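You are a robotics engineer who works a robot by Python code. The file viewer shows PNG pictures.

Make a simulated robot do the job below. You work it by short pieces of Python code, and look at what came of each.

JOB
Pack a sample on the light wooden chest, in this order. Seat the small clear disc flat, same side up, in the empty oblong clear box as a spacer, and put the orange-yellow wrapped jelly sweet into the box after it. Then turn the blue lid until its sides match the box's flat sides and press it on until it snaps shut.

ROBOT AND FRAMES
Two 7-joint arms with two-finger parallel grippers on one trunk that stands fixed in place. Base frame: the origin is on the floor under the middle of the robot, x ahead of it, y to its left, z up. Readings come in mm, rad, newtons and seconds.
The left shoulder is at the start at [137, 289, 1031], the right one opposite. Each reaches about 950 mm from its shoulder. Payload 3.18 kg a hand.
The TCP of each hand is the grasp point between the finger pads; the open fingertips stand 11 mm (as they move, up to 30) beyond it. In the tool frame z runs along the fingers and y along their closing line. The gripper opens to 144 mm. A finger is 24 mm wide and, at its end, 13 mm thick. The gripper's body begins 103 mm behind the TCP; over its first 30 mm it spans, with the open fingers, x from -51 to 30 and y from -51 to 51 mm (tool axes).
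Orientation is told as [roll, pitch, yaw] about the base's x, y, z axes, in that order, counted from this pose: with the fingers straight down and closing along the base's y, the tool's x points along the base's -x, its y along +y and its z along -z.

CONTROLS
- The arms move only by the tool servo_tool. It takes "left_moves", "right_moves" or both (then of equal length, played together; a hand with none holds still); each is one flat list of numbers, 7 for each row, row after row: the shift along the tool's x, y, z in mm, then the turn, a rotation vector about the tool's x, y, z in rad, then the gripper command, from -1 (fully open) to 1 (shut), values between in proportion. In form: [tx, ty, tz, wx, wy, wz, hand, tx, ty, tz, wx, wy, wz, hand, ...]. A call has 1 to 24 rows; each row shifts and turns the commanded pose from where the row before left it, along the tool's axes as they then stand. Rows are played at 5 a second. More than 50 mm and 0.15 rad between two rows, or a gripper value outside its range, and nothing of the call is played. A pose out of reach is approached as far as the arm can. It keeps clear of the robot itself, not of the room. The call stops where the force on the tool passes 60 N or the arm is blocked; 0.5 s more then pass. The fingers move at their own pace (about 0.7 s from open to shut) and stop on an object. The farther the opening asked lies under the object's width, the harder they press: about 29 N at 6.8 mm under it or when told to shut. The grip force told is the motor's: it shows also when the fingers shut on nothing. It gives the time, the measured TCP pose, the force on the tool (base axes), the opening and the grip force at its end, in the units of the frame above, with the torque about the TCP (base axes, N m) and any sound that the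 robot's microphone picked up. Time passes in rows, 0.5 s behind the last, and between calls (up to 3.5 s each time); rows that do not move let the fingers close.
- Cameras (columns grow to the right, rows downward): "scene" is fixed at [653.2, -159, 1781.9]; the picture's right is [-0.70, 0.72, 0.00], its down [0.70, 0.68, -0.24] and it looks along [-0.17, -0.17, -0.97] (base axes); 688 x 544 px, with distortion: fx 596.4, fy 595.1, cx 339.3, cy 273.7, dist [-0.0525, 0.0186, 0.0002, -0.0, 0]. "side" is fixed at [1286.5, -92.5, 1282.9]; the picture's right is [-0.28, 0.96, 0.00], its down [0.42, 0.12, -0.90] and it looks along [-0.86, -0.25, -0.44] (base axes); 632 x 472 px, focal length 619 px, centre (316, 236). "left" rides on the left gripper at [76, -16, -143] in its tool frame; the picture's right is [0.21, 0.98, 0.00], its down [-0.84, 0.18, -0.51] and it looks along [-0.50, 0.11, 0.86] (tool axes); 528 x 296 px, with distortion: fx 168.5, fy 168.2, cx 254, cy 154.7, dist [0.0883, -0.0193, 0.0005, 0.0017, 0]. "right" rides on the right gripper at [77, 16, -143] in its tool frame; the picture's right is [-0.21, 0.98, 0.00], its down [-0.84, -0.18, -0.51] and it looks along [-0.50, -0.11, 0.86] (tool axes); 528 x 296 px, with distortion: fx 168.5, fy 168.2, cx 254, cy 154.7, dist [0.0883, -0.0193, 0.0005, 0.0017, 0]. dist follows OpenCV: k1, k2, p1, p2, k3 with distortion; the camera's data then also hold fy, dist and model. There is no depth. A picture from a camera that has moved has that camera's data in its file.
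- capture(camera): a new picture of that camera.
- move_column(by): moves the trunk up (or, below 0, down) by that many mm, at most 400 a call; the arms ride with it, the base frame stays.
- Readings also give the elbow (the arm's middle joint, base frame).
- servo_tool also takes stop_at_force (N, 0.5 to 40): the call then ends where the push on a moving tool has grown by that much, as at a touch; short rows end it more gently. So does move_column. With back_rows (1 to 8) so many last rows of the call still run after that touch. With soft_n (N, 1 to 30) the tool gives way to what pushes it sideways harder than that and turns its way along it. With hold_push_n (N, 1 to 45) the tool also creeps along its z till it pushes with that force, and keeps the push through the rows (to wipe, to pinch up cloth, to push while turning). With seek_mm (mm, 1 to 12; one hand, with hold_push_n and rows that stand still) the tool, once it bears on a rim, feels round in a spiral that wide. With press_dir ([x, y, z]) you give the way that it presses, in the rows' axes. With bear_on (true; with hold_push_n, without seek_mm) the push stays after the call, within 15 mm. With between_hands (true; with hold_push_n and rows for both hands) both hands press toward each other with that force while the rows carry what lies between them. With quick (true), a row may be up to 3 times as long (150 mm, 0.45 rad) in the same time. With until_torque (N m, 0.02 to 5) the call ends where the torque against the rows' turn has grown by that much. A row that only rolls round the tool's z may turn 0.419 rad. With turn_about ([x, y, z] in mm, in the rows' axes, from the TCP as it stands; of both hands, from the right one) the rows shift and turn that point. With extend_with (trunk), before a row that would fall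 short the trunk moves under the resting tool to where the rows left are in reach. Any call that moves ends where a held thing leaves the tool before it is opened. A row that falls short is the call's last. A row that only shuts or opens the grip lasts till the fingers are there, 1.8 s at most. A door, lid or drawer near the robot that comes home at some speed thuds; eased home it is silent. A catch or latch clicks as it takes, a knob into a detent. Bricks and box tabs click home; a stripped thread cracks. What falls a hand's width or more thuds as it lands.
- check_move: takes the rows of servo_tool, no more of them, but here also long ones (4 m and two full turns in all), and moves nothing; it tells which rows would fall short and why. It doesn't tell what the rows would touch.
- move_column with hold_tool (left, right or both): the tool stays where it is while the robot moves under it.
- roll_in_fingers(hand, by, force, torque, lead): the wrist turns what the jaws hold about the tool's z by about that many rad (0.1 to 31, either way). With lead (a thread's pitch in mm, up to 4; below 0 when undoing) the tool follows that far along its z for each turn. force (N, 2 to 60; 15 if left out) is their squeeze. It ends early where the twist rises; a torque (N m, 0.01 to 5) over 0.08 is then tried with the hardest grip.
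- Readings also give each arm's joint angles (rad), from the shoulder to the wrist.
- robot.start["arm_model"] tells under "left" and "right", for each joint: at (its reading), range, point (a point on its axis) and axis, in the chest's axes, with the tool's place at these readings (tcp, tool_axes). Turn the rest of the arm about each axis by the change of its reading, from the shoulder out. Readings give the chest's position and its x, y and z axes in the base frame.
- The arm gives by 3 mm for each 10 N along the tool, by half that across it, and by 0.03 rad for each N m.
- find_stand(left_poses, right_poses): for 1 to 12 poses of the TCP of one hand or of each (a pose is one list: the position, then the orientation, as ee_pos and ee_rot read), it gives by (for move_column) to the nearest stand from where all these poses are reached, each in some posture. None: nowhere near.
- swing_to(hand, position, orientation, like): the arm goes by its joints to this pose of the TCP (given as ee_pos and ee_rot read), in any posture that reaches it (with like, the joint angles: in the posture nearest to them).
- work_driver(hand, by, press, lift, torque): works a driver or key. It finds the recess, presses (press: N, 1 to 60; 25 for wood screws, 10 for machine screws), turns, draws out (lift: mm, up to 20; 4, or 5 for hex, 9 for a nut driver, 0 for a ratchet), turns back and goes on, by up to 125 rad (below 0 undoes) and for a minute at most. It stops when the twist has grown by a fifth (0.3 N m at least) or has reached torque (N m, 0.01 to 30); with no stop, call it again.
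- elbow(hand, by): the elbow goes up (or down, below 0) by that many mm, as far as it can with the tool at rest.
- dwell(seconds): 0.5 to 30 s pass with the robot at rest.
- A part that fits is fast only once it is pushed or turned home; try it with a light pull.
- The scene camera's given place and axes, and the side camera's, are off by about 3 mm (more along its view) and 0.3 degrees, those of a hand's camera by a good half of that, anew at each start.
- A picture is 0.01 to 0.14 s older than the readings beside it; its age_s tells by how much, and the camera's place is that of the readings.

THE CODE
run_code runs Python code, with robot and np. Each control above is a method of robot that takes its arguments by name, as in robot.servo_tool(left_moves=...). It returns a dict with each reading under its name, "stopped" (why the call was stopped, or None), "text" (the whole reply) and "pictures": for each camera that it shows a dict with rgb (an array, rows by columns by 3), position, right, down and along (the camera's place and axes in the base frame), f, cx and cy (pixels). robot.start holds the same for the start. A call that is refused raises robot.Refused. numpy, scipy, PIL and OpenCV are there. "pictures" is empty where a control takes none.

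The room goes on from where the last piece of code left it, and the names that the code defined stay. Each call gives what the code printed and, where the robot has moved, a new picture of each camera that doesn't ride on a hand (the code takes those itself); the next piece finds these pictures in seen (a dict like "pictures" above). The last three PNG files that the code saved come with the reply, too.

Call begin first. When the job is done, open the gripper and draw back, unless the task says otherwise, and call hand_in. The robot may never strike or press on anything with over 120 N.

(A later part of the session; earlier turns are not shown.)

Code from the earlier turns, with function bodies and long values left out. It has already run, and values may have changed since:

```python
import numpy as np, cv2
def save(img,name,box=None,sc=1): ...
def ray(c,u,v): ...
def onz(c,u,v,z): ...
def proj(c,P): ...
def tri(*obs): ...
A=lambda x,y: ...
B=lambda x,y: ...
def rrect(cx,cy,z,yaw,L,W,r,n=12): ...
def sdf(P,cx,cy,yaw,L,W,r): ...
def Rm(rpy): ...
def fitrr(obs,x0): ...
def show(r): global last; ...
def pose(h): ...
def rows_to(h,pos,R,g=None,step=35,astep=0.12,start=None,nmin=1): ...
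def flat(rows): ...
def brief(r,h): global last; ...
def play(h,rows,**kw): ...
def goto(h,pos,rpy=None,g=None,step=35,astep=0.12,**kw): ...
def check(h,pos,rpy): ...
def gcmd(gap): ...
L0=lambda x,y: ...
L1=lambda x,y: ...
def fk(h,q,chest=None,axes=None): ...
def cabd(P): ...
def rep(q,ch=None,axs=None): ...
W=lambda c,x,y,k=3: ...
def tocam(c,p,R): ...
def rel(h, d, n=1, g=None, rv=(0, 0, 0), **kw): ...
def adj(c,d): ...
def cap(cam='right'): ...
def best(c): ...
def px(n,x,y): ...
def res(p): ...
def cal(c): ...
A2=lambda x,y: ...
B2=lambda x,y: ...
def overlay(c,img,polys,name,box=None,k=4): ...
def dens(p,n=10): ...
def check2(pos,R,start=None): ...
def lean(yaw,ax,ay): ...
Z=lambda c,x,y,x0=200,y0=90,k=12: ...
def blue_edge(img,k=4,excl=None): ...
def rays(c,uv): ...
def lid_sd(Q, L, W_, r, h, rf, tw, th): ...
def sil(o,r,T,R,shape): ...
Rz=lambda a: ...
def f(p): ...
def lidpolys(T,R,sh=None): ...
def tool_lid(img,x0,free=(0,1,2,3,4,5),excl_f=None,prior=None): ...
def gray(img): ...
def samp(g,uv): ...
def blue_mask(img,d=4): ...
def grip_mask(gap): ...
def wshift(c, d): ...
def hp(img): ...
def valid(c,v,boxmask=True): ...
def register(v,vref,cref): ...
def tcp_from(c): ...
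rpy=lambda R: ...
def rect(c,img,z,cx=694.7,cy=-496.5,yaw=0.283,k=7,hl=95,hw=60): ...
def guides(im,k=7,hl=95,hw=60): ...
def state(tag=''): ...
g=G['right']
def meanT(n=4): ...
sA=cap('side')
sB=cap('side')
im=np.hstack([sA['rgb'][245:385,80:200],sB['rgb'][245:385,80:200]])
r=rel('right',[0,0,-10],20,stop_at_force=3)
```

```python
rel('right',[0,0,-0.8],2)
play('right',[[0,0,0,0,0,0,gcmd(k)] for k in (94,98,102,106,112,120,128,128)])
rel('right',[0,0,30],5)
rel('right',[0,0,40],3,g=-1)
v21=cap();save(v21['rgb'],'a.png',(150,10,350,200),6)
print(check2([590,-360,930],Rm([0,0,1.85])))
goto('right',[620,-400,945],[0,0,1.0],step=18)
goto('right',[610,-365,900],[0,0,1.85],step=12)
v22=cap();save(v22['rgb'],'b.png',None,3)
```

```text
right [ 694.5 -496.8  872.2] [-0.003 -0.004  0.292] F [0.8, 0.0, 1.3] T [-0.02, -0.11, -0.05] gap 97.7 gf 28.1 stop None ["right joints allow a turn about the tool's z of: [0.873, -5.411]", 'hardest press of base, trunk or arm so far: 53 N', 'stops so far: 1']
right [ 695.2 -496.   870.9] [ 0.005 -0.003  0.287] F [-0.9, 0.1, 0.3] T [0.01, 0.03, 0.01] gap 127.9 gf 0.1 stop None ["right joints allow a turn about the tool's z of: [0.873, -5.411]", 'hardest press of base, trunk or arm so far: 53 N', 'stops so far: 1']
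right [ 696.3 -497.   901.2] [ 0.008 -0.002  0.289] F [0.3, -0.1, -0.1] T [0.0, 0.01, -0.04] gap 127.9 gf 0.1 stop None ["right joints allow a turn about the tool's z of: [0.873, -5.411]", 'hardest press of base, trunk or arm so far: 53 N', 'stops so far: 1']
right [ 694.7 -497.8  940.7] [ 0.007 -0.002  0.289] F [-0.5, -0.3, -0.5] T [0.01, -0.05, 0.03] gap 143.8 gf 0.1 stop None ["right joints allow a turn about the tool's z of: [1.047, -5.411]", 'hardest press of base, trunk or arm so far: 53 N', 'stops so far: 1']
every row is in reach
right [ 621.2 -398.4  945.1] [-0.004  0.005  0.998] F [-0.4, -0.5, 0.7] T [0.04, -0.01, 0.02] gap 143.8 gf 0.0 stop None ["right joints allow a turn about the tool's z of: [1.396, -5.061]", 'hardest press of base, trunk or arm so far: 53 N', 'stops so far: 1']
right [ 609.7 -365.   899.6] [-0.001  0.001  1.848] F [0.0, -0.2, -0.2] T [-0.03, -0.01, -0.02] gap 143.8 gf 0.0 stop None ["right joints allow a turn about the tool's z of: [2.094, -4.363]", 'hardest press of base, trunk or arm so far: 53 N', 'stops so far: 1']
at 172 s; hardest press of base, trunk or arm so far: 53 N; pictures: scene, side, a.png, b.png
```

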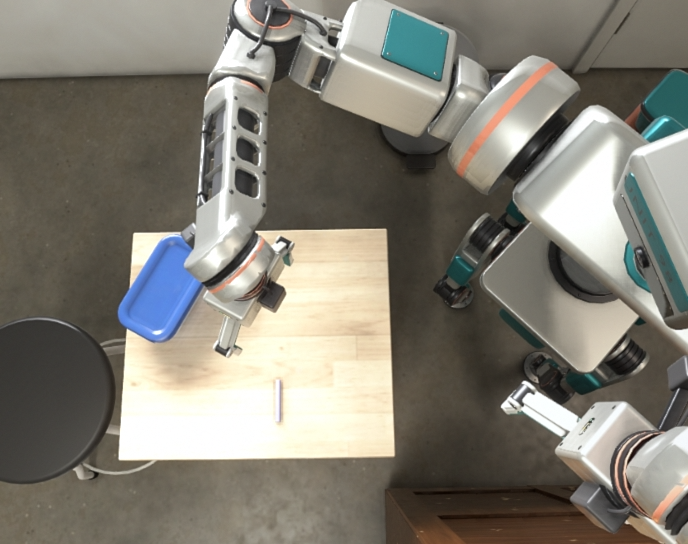

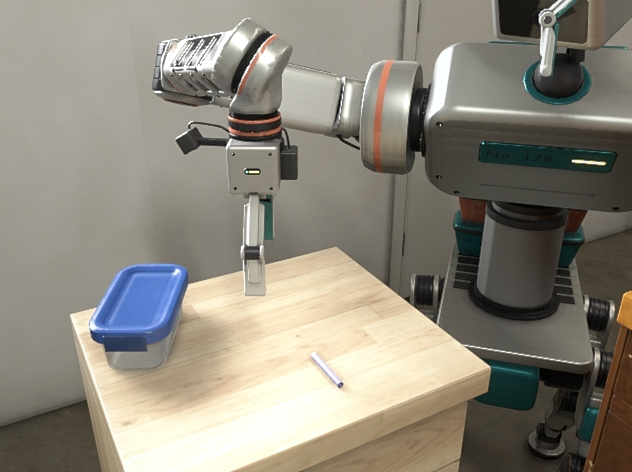

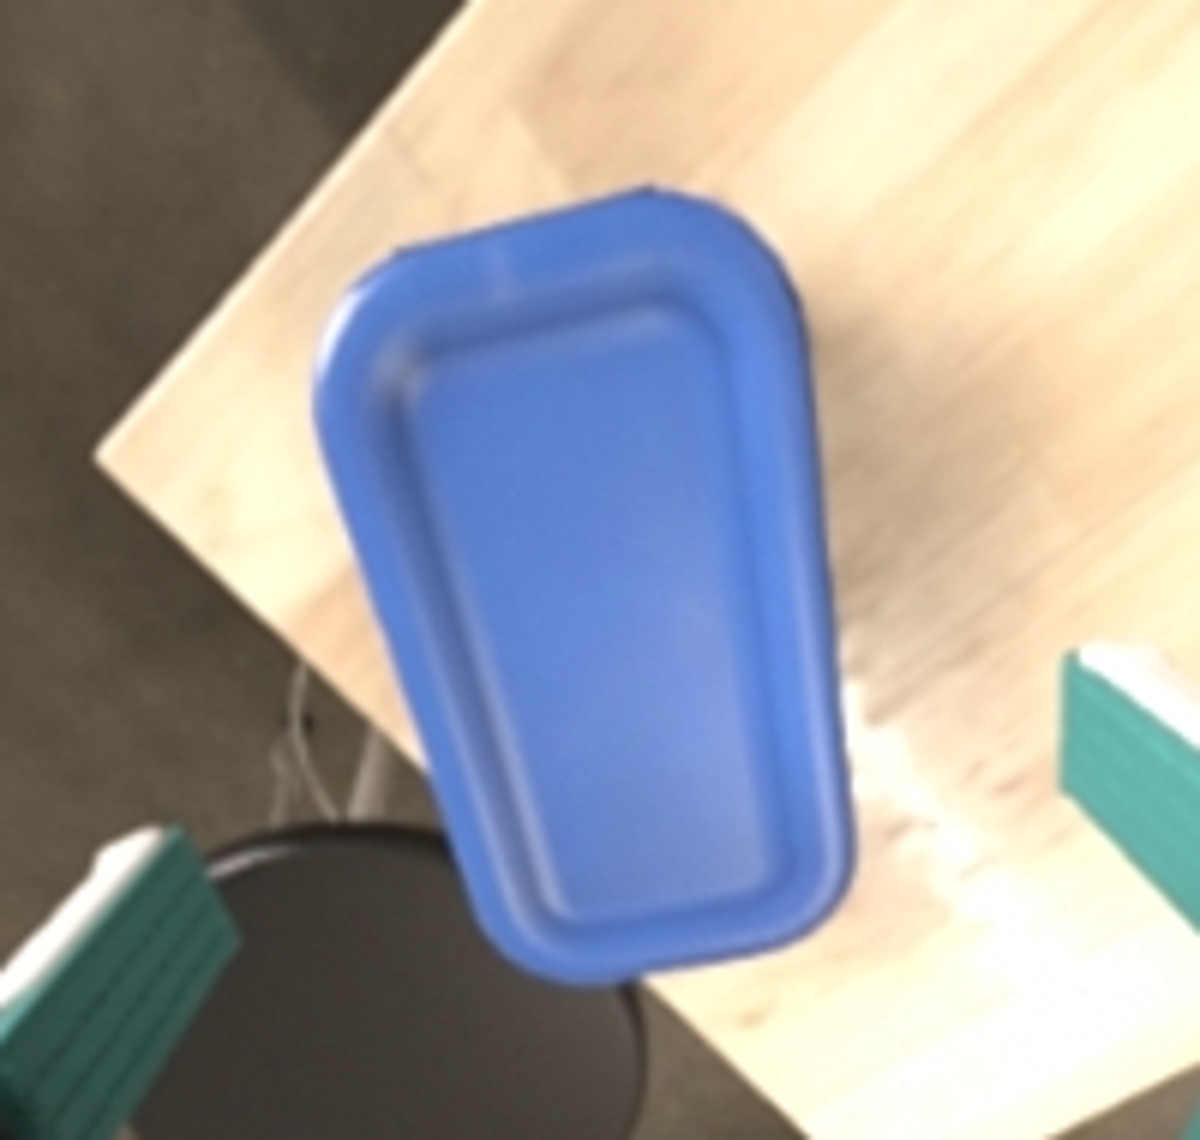

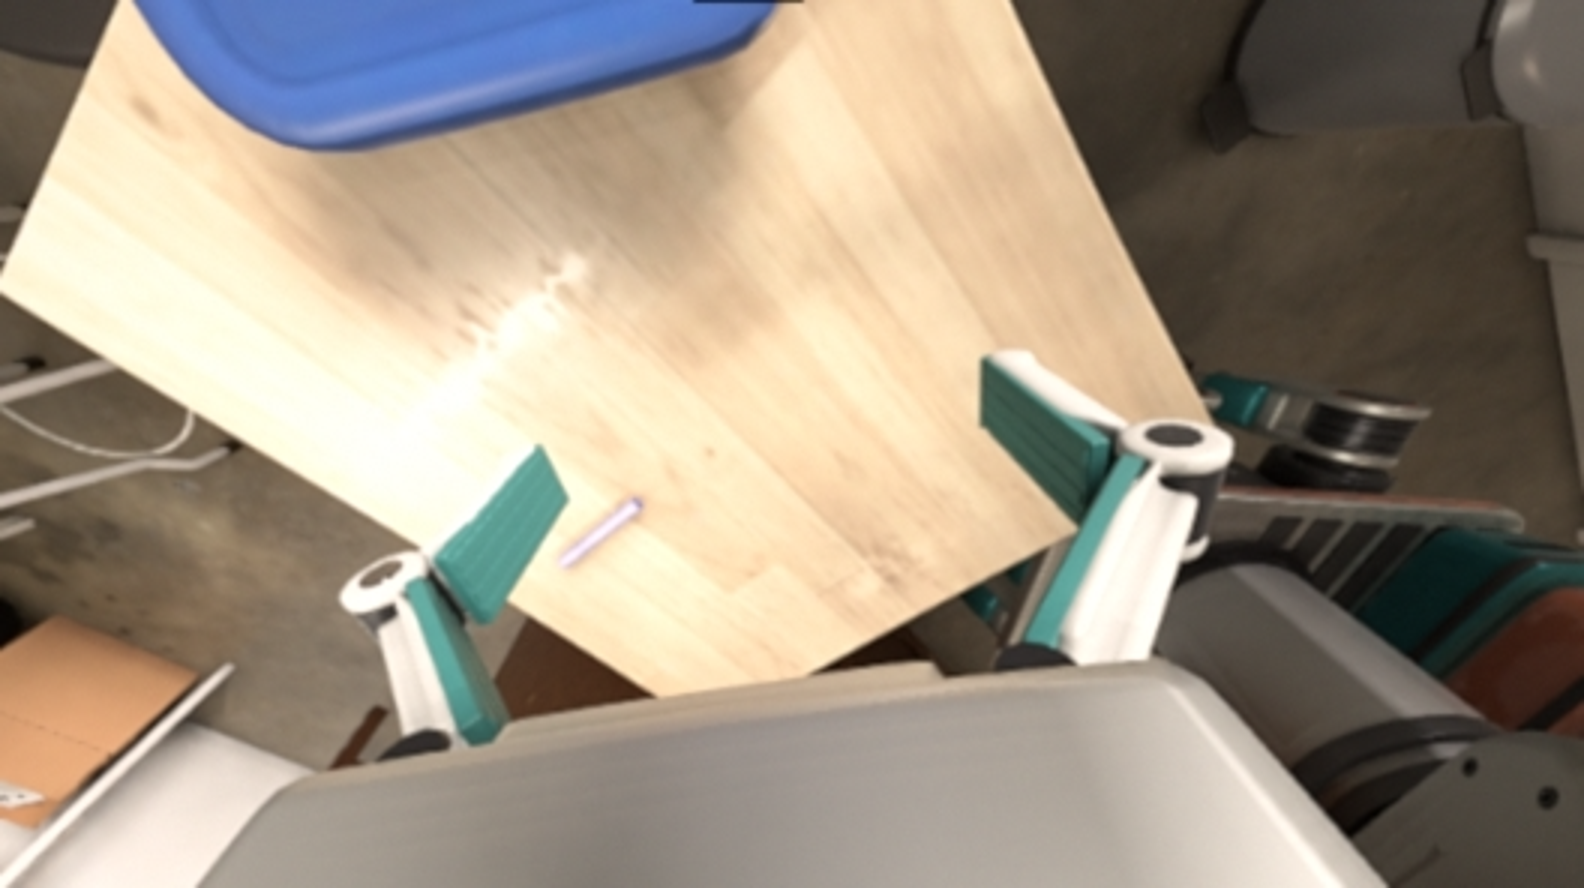

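```python
print(check2([640,-265,875],Rm([0,0,0.75])))
goto('right',[640,-275,870],[0,0,0.75],step=12)
v23=cap();save(v23['rgb'],'b.png',(0,0,270,200),6)
cl2=cap('left');save(cl2['rgb'],'a.png',None,3)
```

```text
every row is in reach
right [ 640.4 -274.1  870. ] [0.003 0.003 0.756] F [-0.2, 1.0, -1.6] T [0.02, 0.0, 0.02] gap 143.8 gf 0.1 stop None ["right joints allow a turn about the tool's z of: [0.873, -5.585]", 'hardest press of base, trunk or arm so far: 53 N', 'stops so far: 1']
at 175 s; hardest press of base, trunk or arm so far: 53 N; pictures: scene, side, b.png, a.png
```

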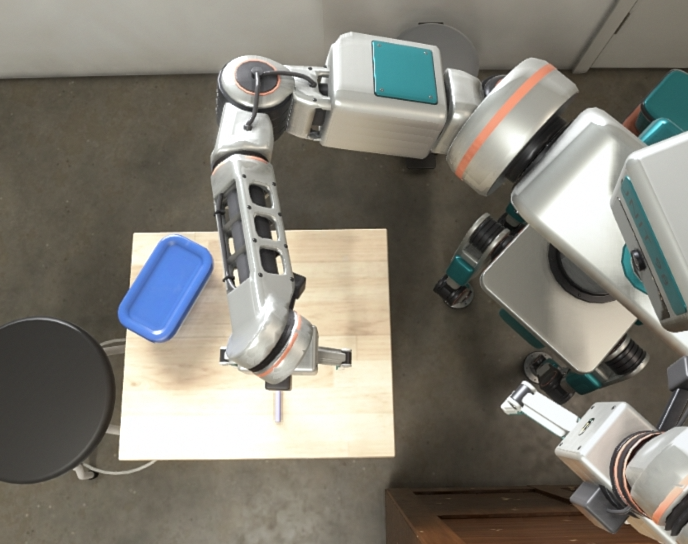

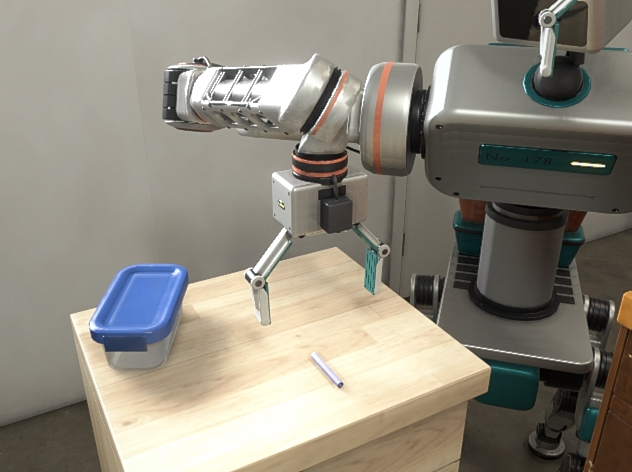

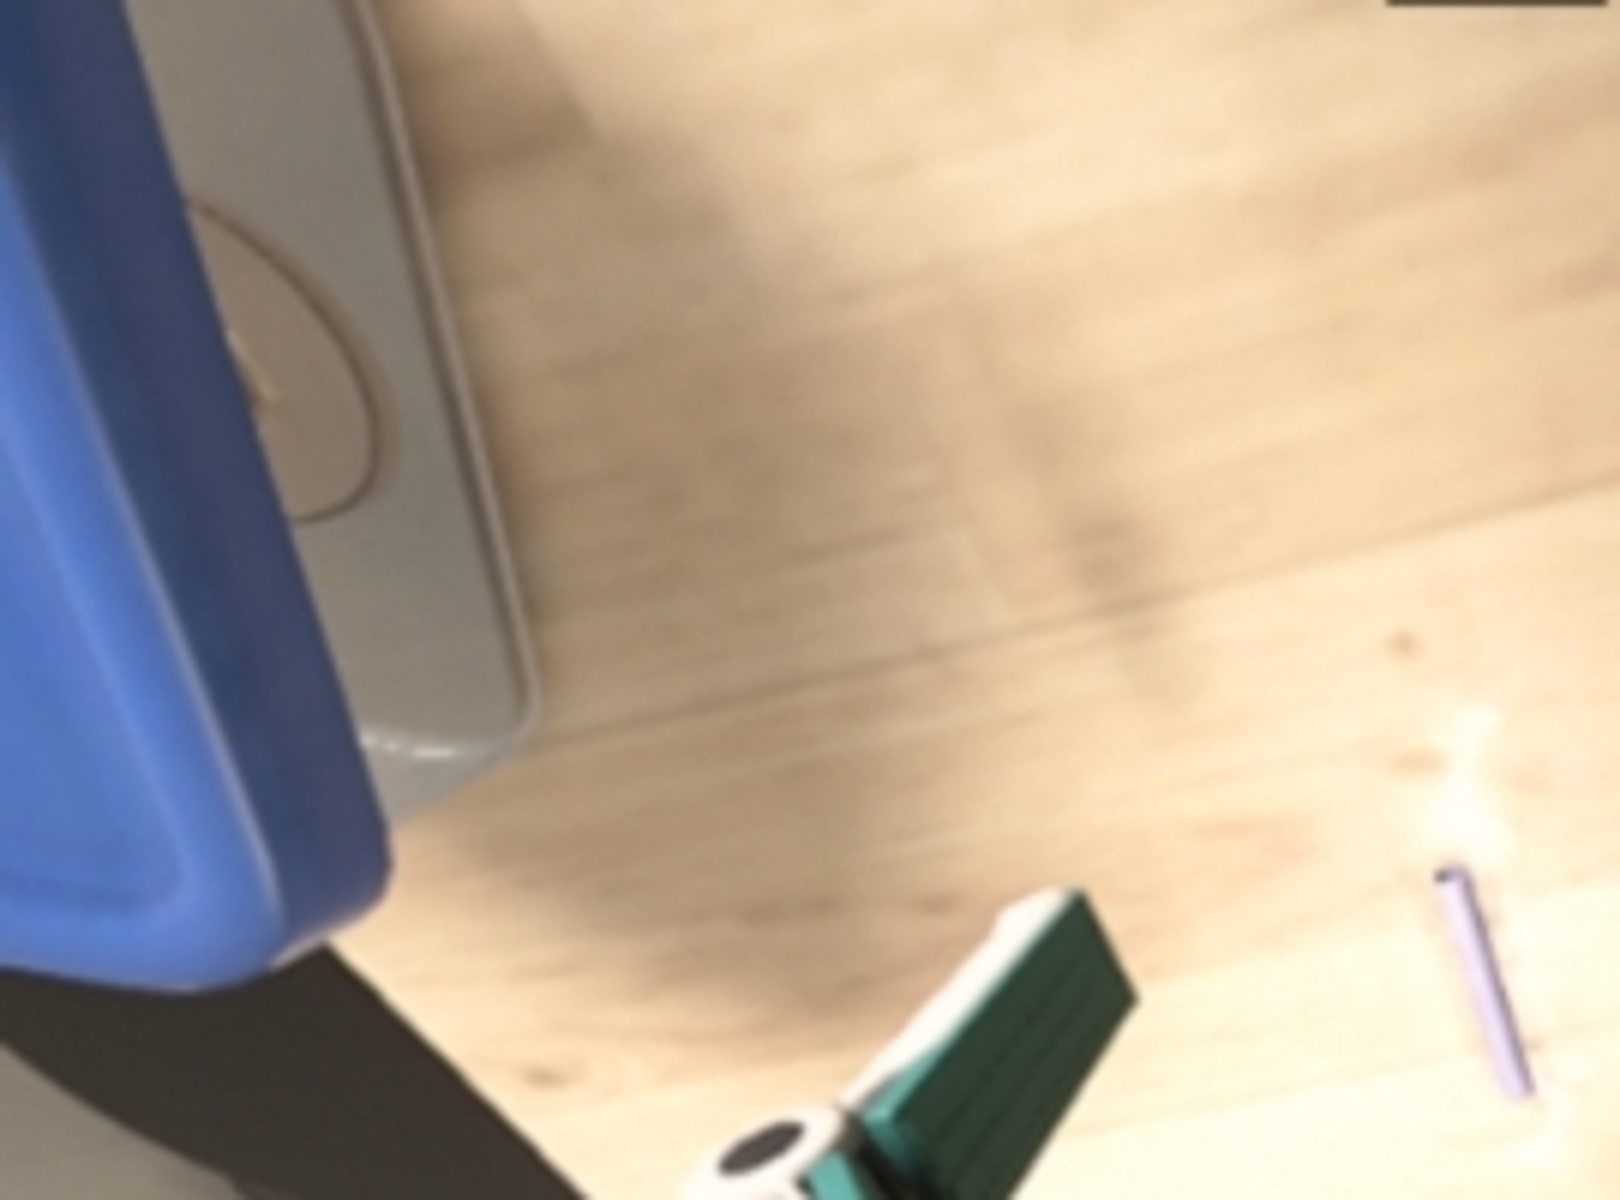

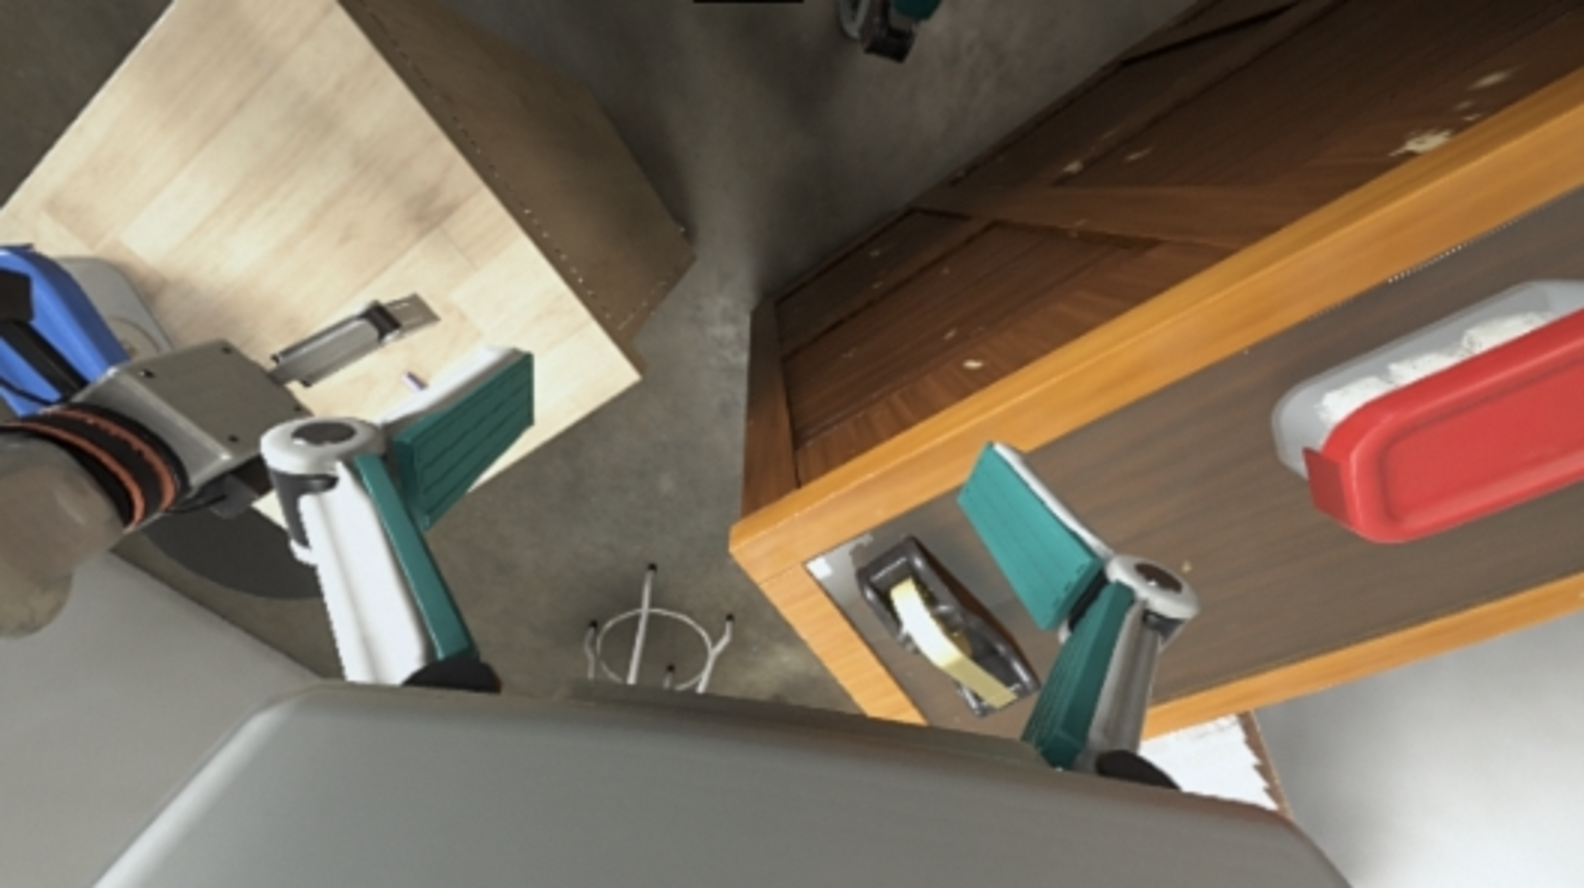

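```python
goto('right',[610,-320,950],[0,0,0.75],step=15)
print(check2([500,-440,1020],Rm([0,0,0.5])))
goto('right',[500,-440,1020],[0,0,0.5],step=18)
r=robot.dwell(seconds=2);show(r)
```

```text
right [ 608.  -321.   949.5] [ 0.004 -0.001  0.747] F [0.5, -1.3, 0.1] T [0.04, 0.01, 0.02] gap 143.8 gf 0.0 stop None ["right joints allow a turn about the tool's z of: [0.873, -5.411]", 'hardest press of base, trunk or arm so far: 53 N', 'stops so far: 1']
every row is in reach
right [ 501.  -440.1 1020.8] [ 0.001 -0.004  0.494] F [0.0, 0.3, 0.2] T [-0.02, 0.02, 0.0] gap 143.8 gf 0.0 stop None ["right joints allow a turn about the tool's z of: [0.873, -5.411]", 'hardest press of base, trunk or arm so far: 53 N', 'stops so far: 1']
time_s: 182.0
left_ee_pos: [510.9, 40.5, 1147.8]
left_ee_rot: [0.003, 0.032, 0.001]
left_contact_force: [-0.7, -0.8, 0.1]
left_mean force: [-0.13, -0.1, 0.11]
left_wrist_torque: [-0.02, -0.05, -0.01]
left_finger_gap: 144.2
left_grasp_force: 0.1
left_joint angles: [2.978, 0.171, -1.41, 1.267, -1.993, 2.726, -2.969]
left_elbow: [423.5, 316.2, 1234.8]
right_ee_pos: [499.5, -439.6, 1020.9]
right_ee_rot: [0.001, -0.004, 0.496]
right_contact_force: [0.5, -0.3, 0.1]
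right_mean force: [-0.13, 0.1, 0.02]
right_wrist_torque: [0.0, -0.04, 0.0]
right_finger_gap: 143.8
right_grasp_force: 0.1
right_joint angles: [0.185, 1.965, 1.077, 1.866, -2.101, 2.632, 2.26]
right_elbow: [254.3, -613.0, 1119.2]
trunk travel left (down, up): [-70.0, 299.0]
chest position: [154.3, 0.3, 989.4]
chest axes: [[0.8093, 0.0, -0.5874], [0.0, 1.0, 0.0], [0.5874, 0.0, 0.8093]]
hardest press of base, trunk or arm so far: 53 N
stops so far: 1
at 182 s; hardest press of base, trunk or arm so far: 53 N; pictures: scene, side
```

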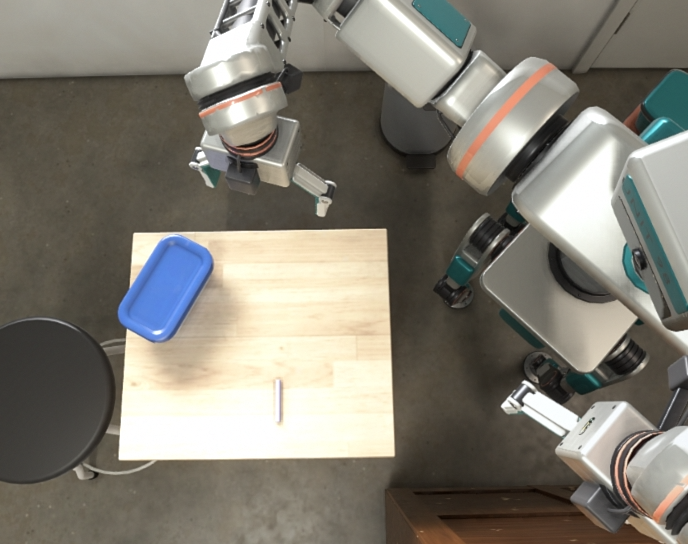

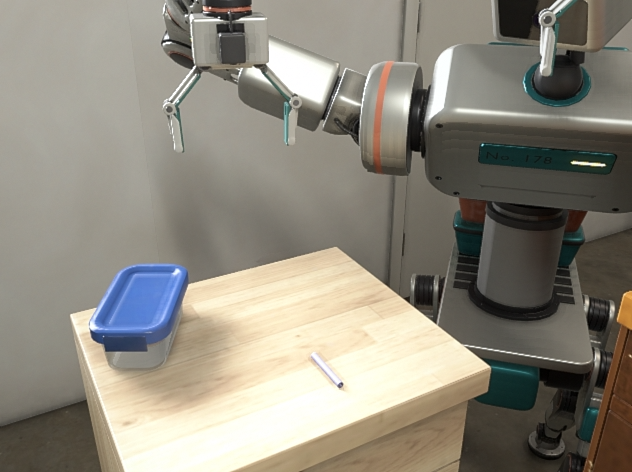

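Request:
hand_in()

```text
Handed in.
```

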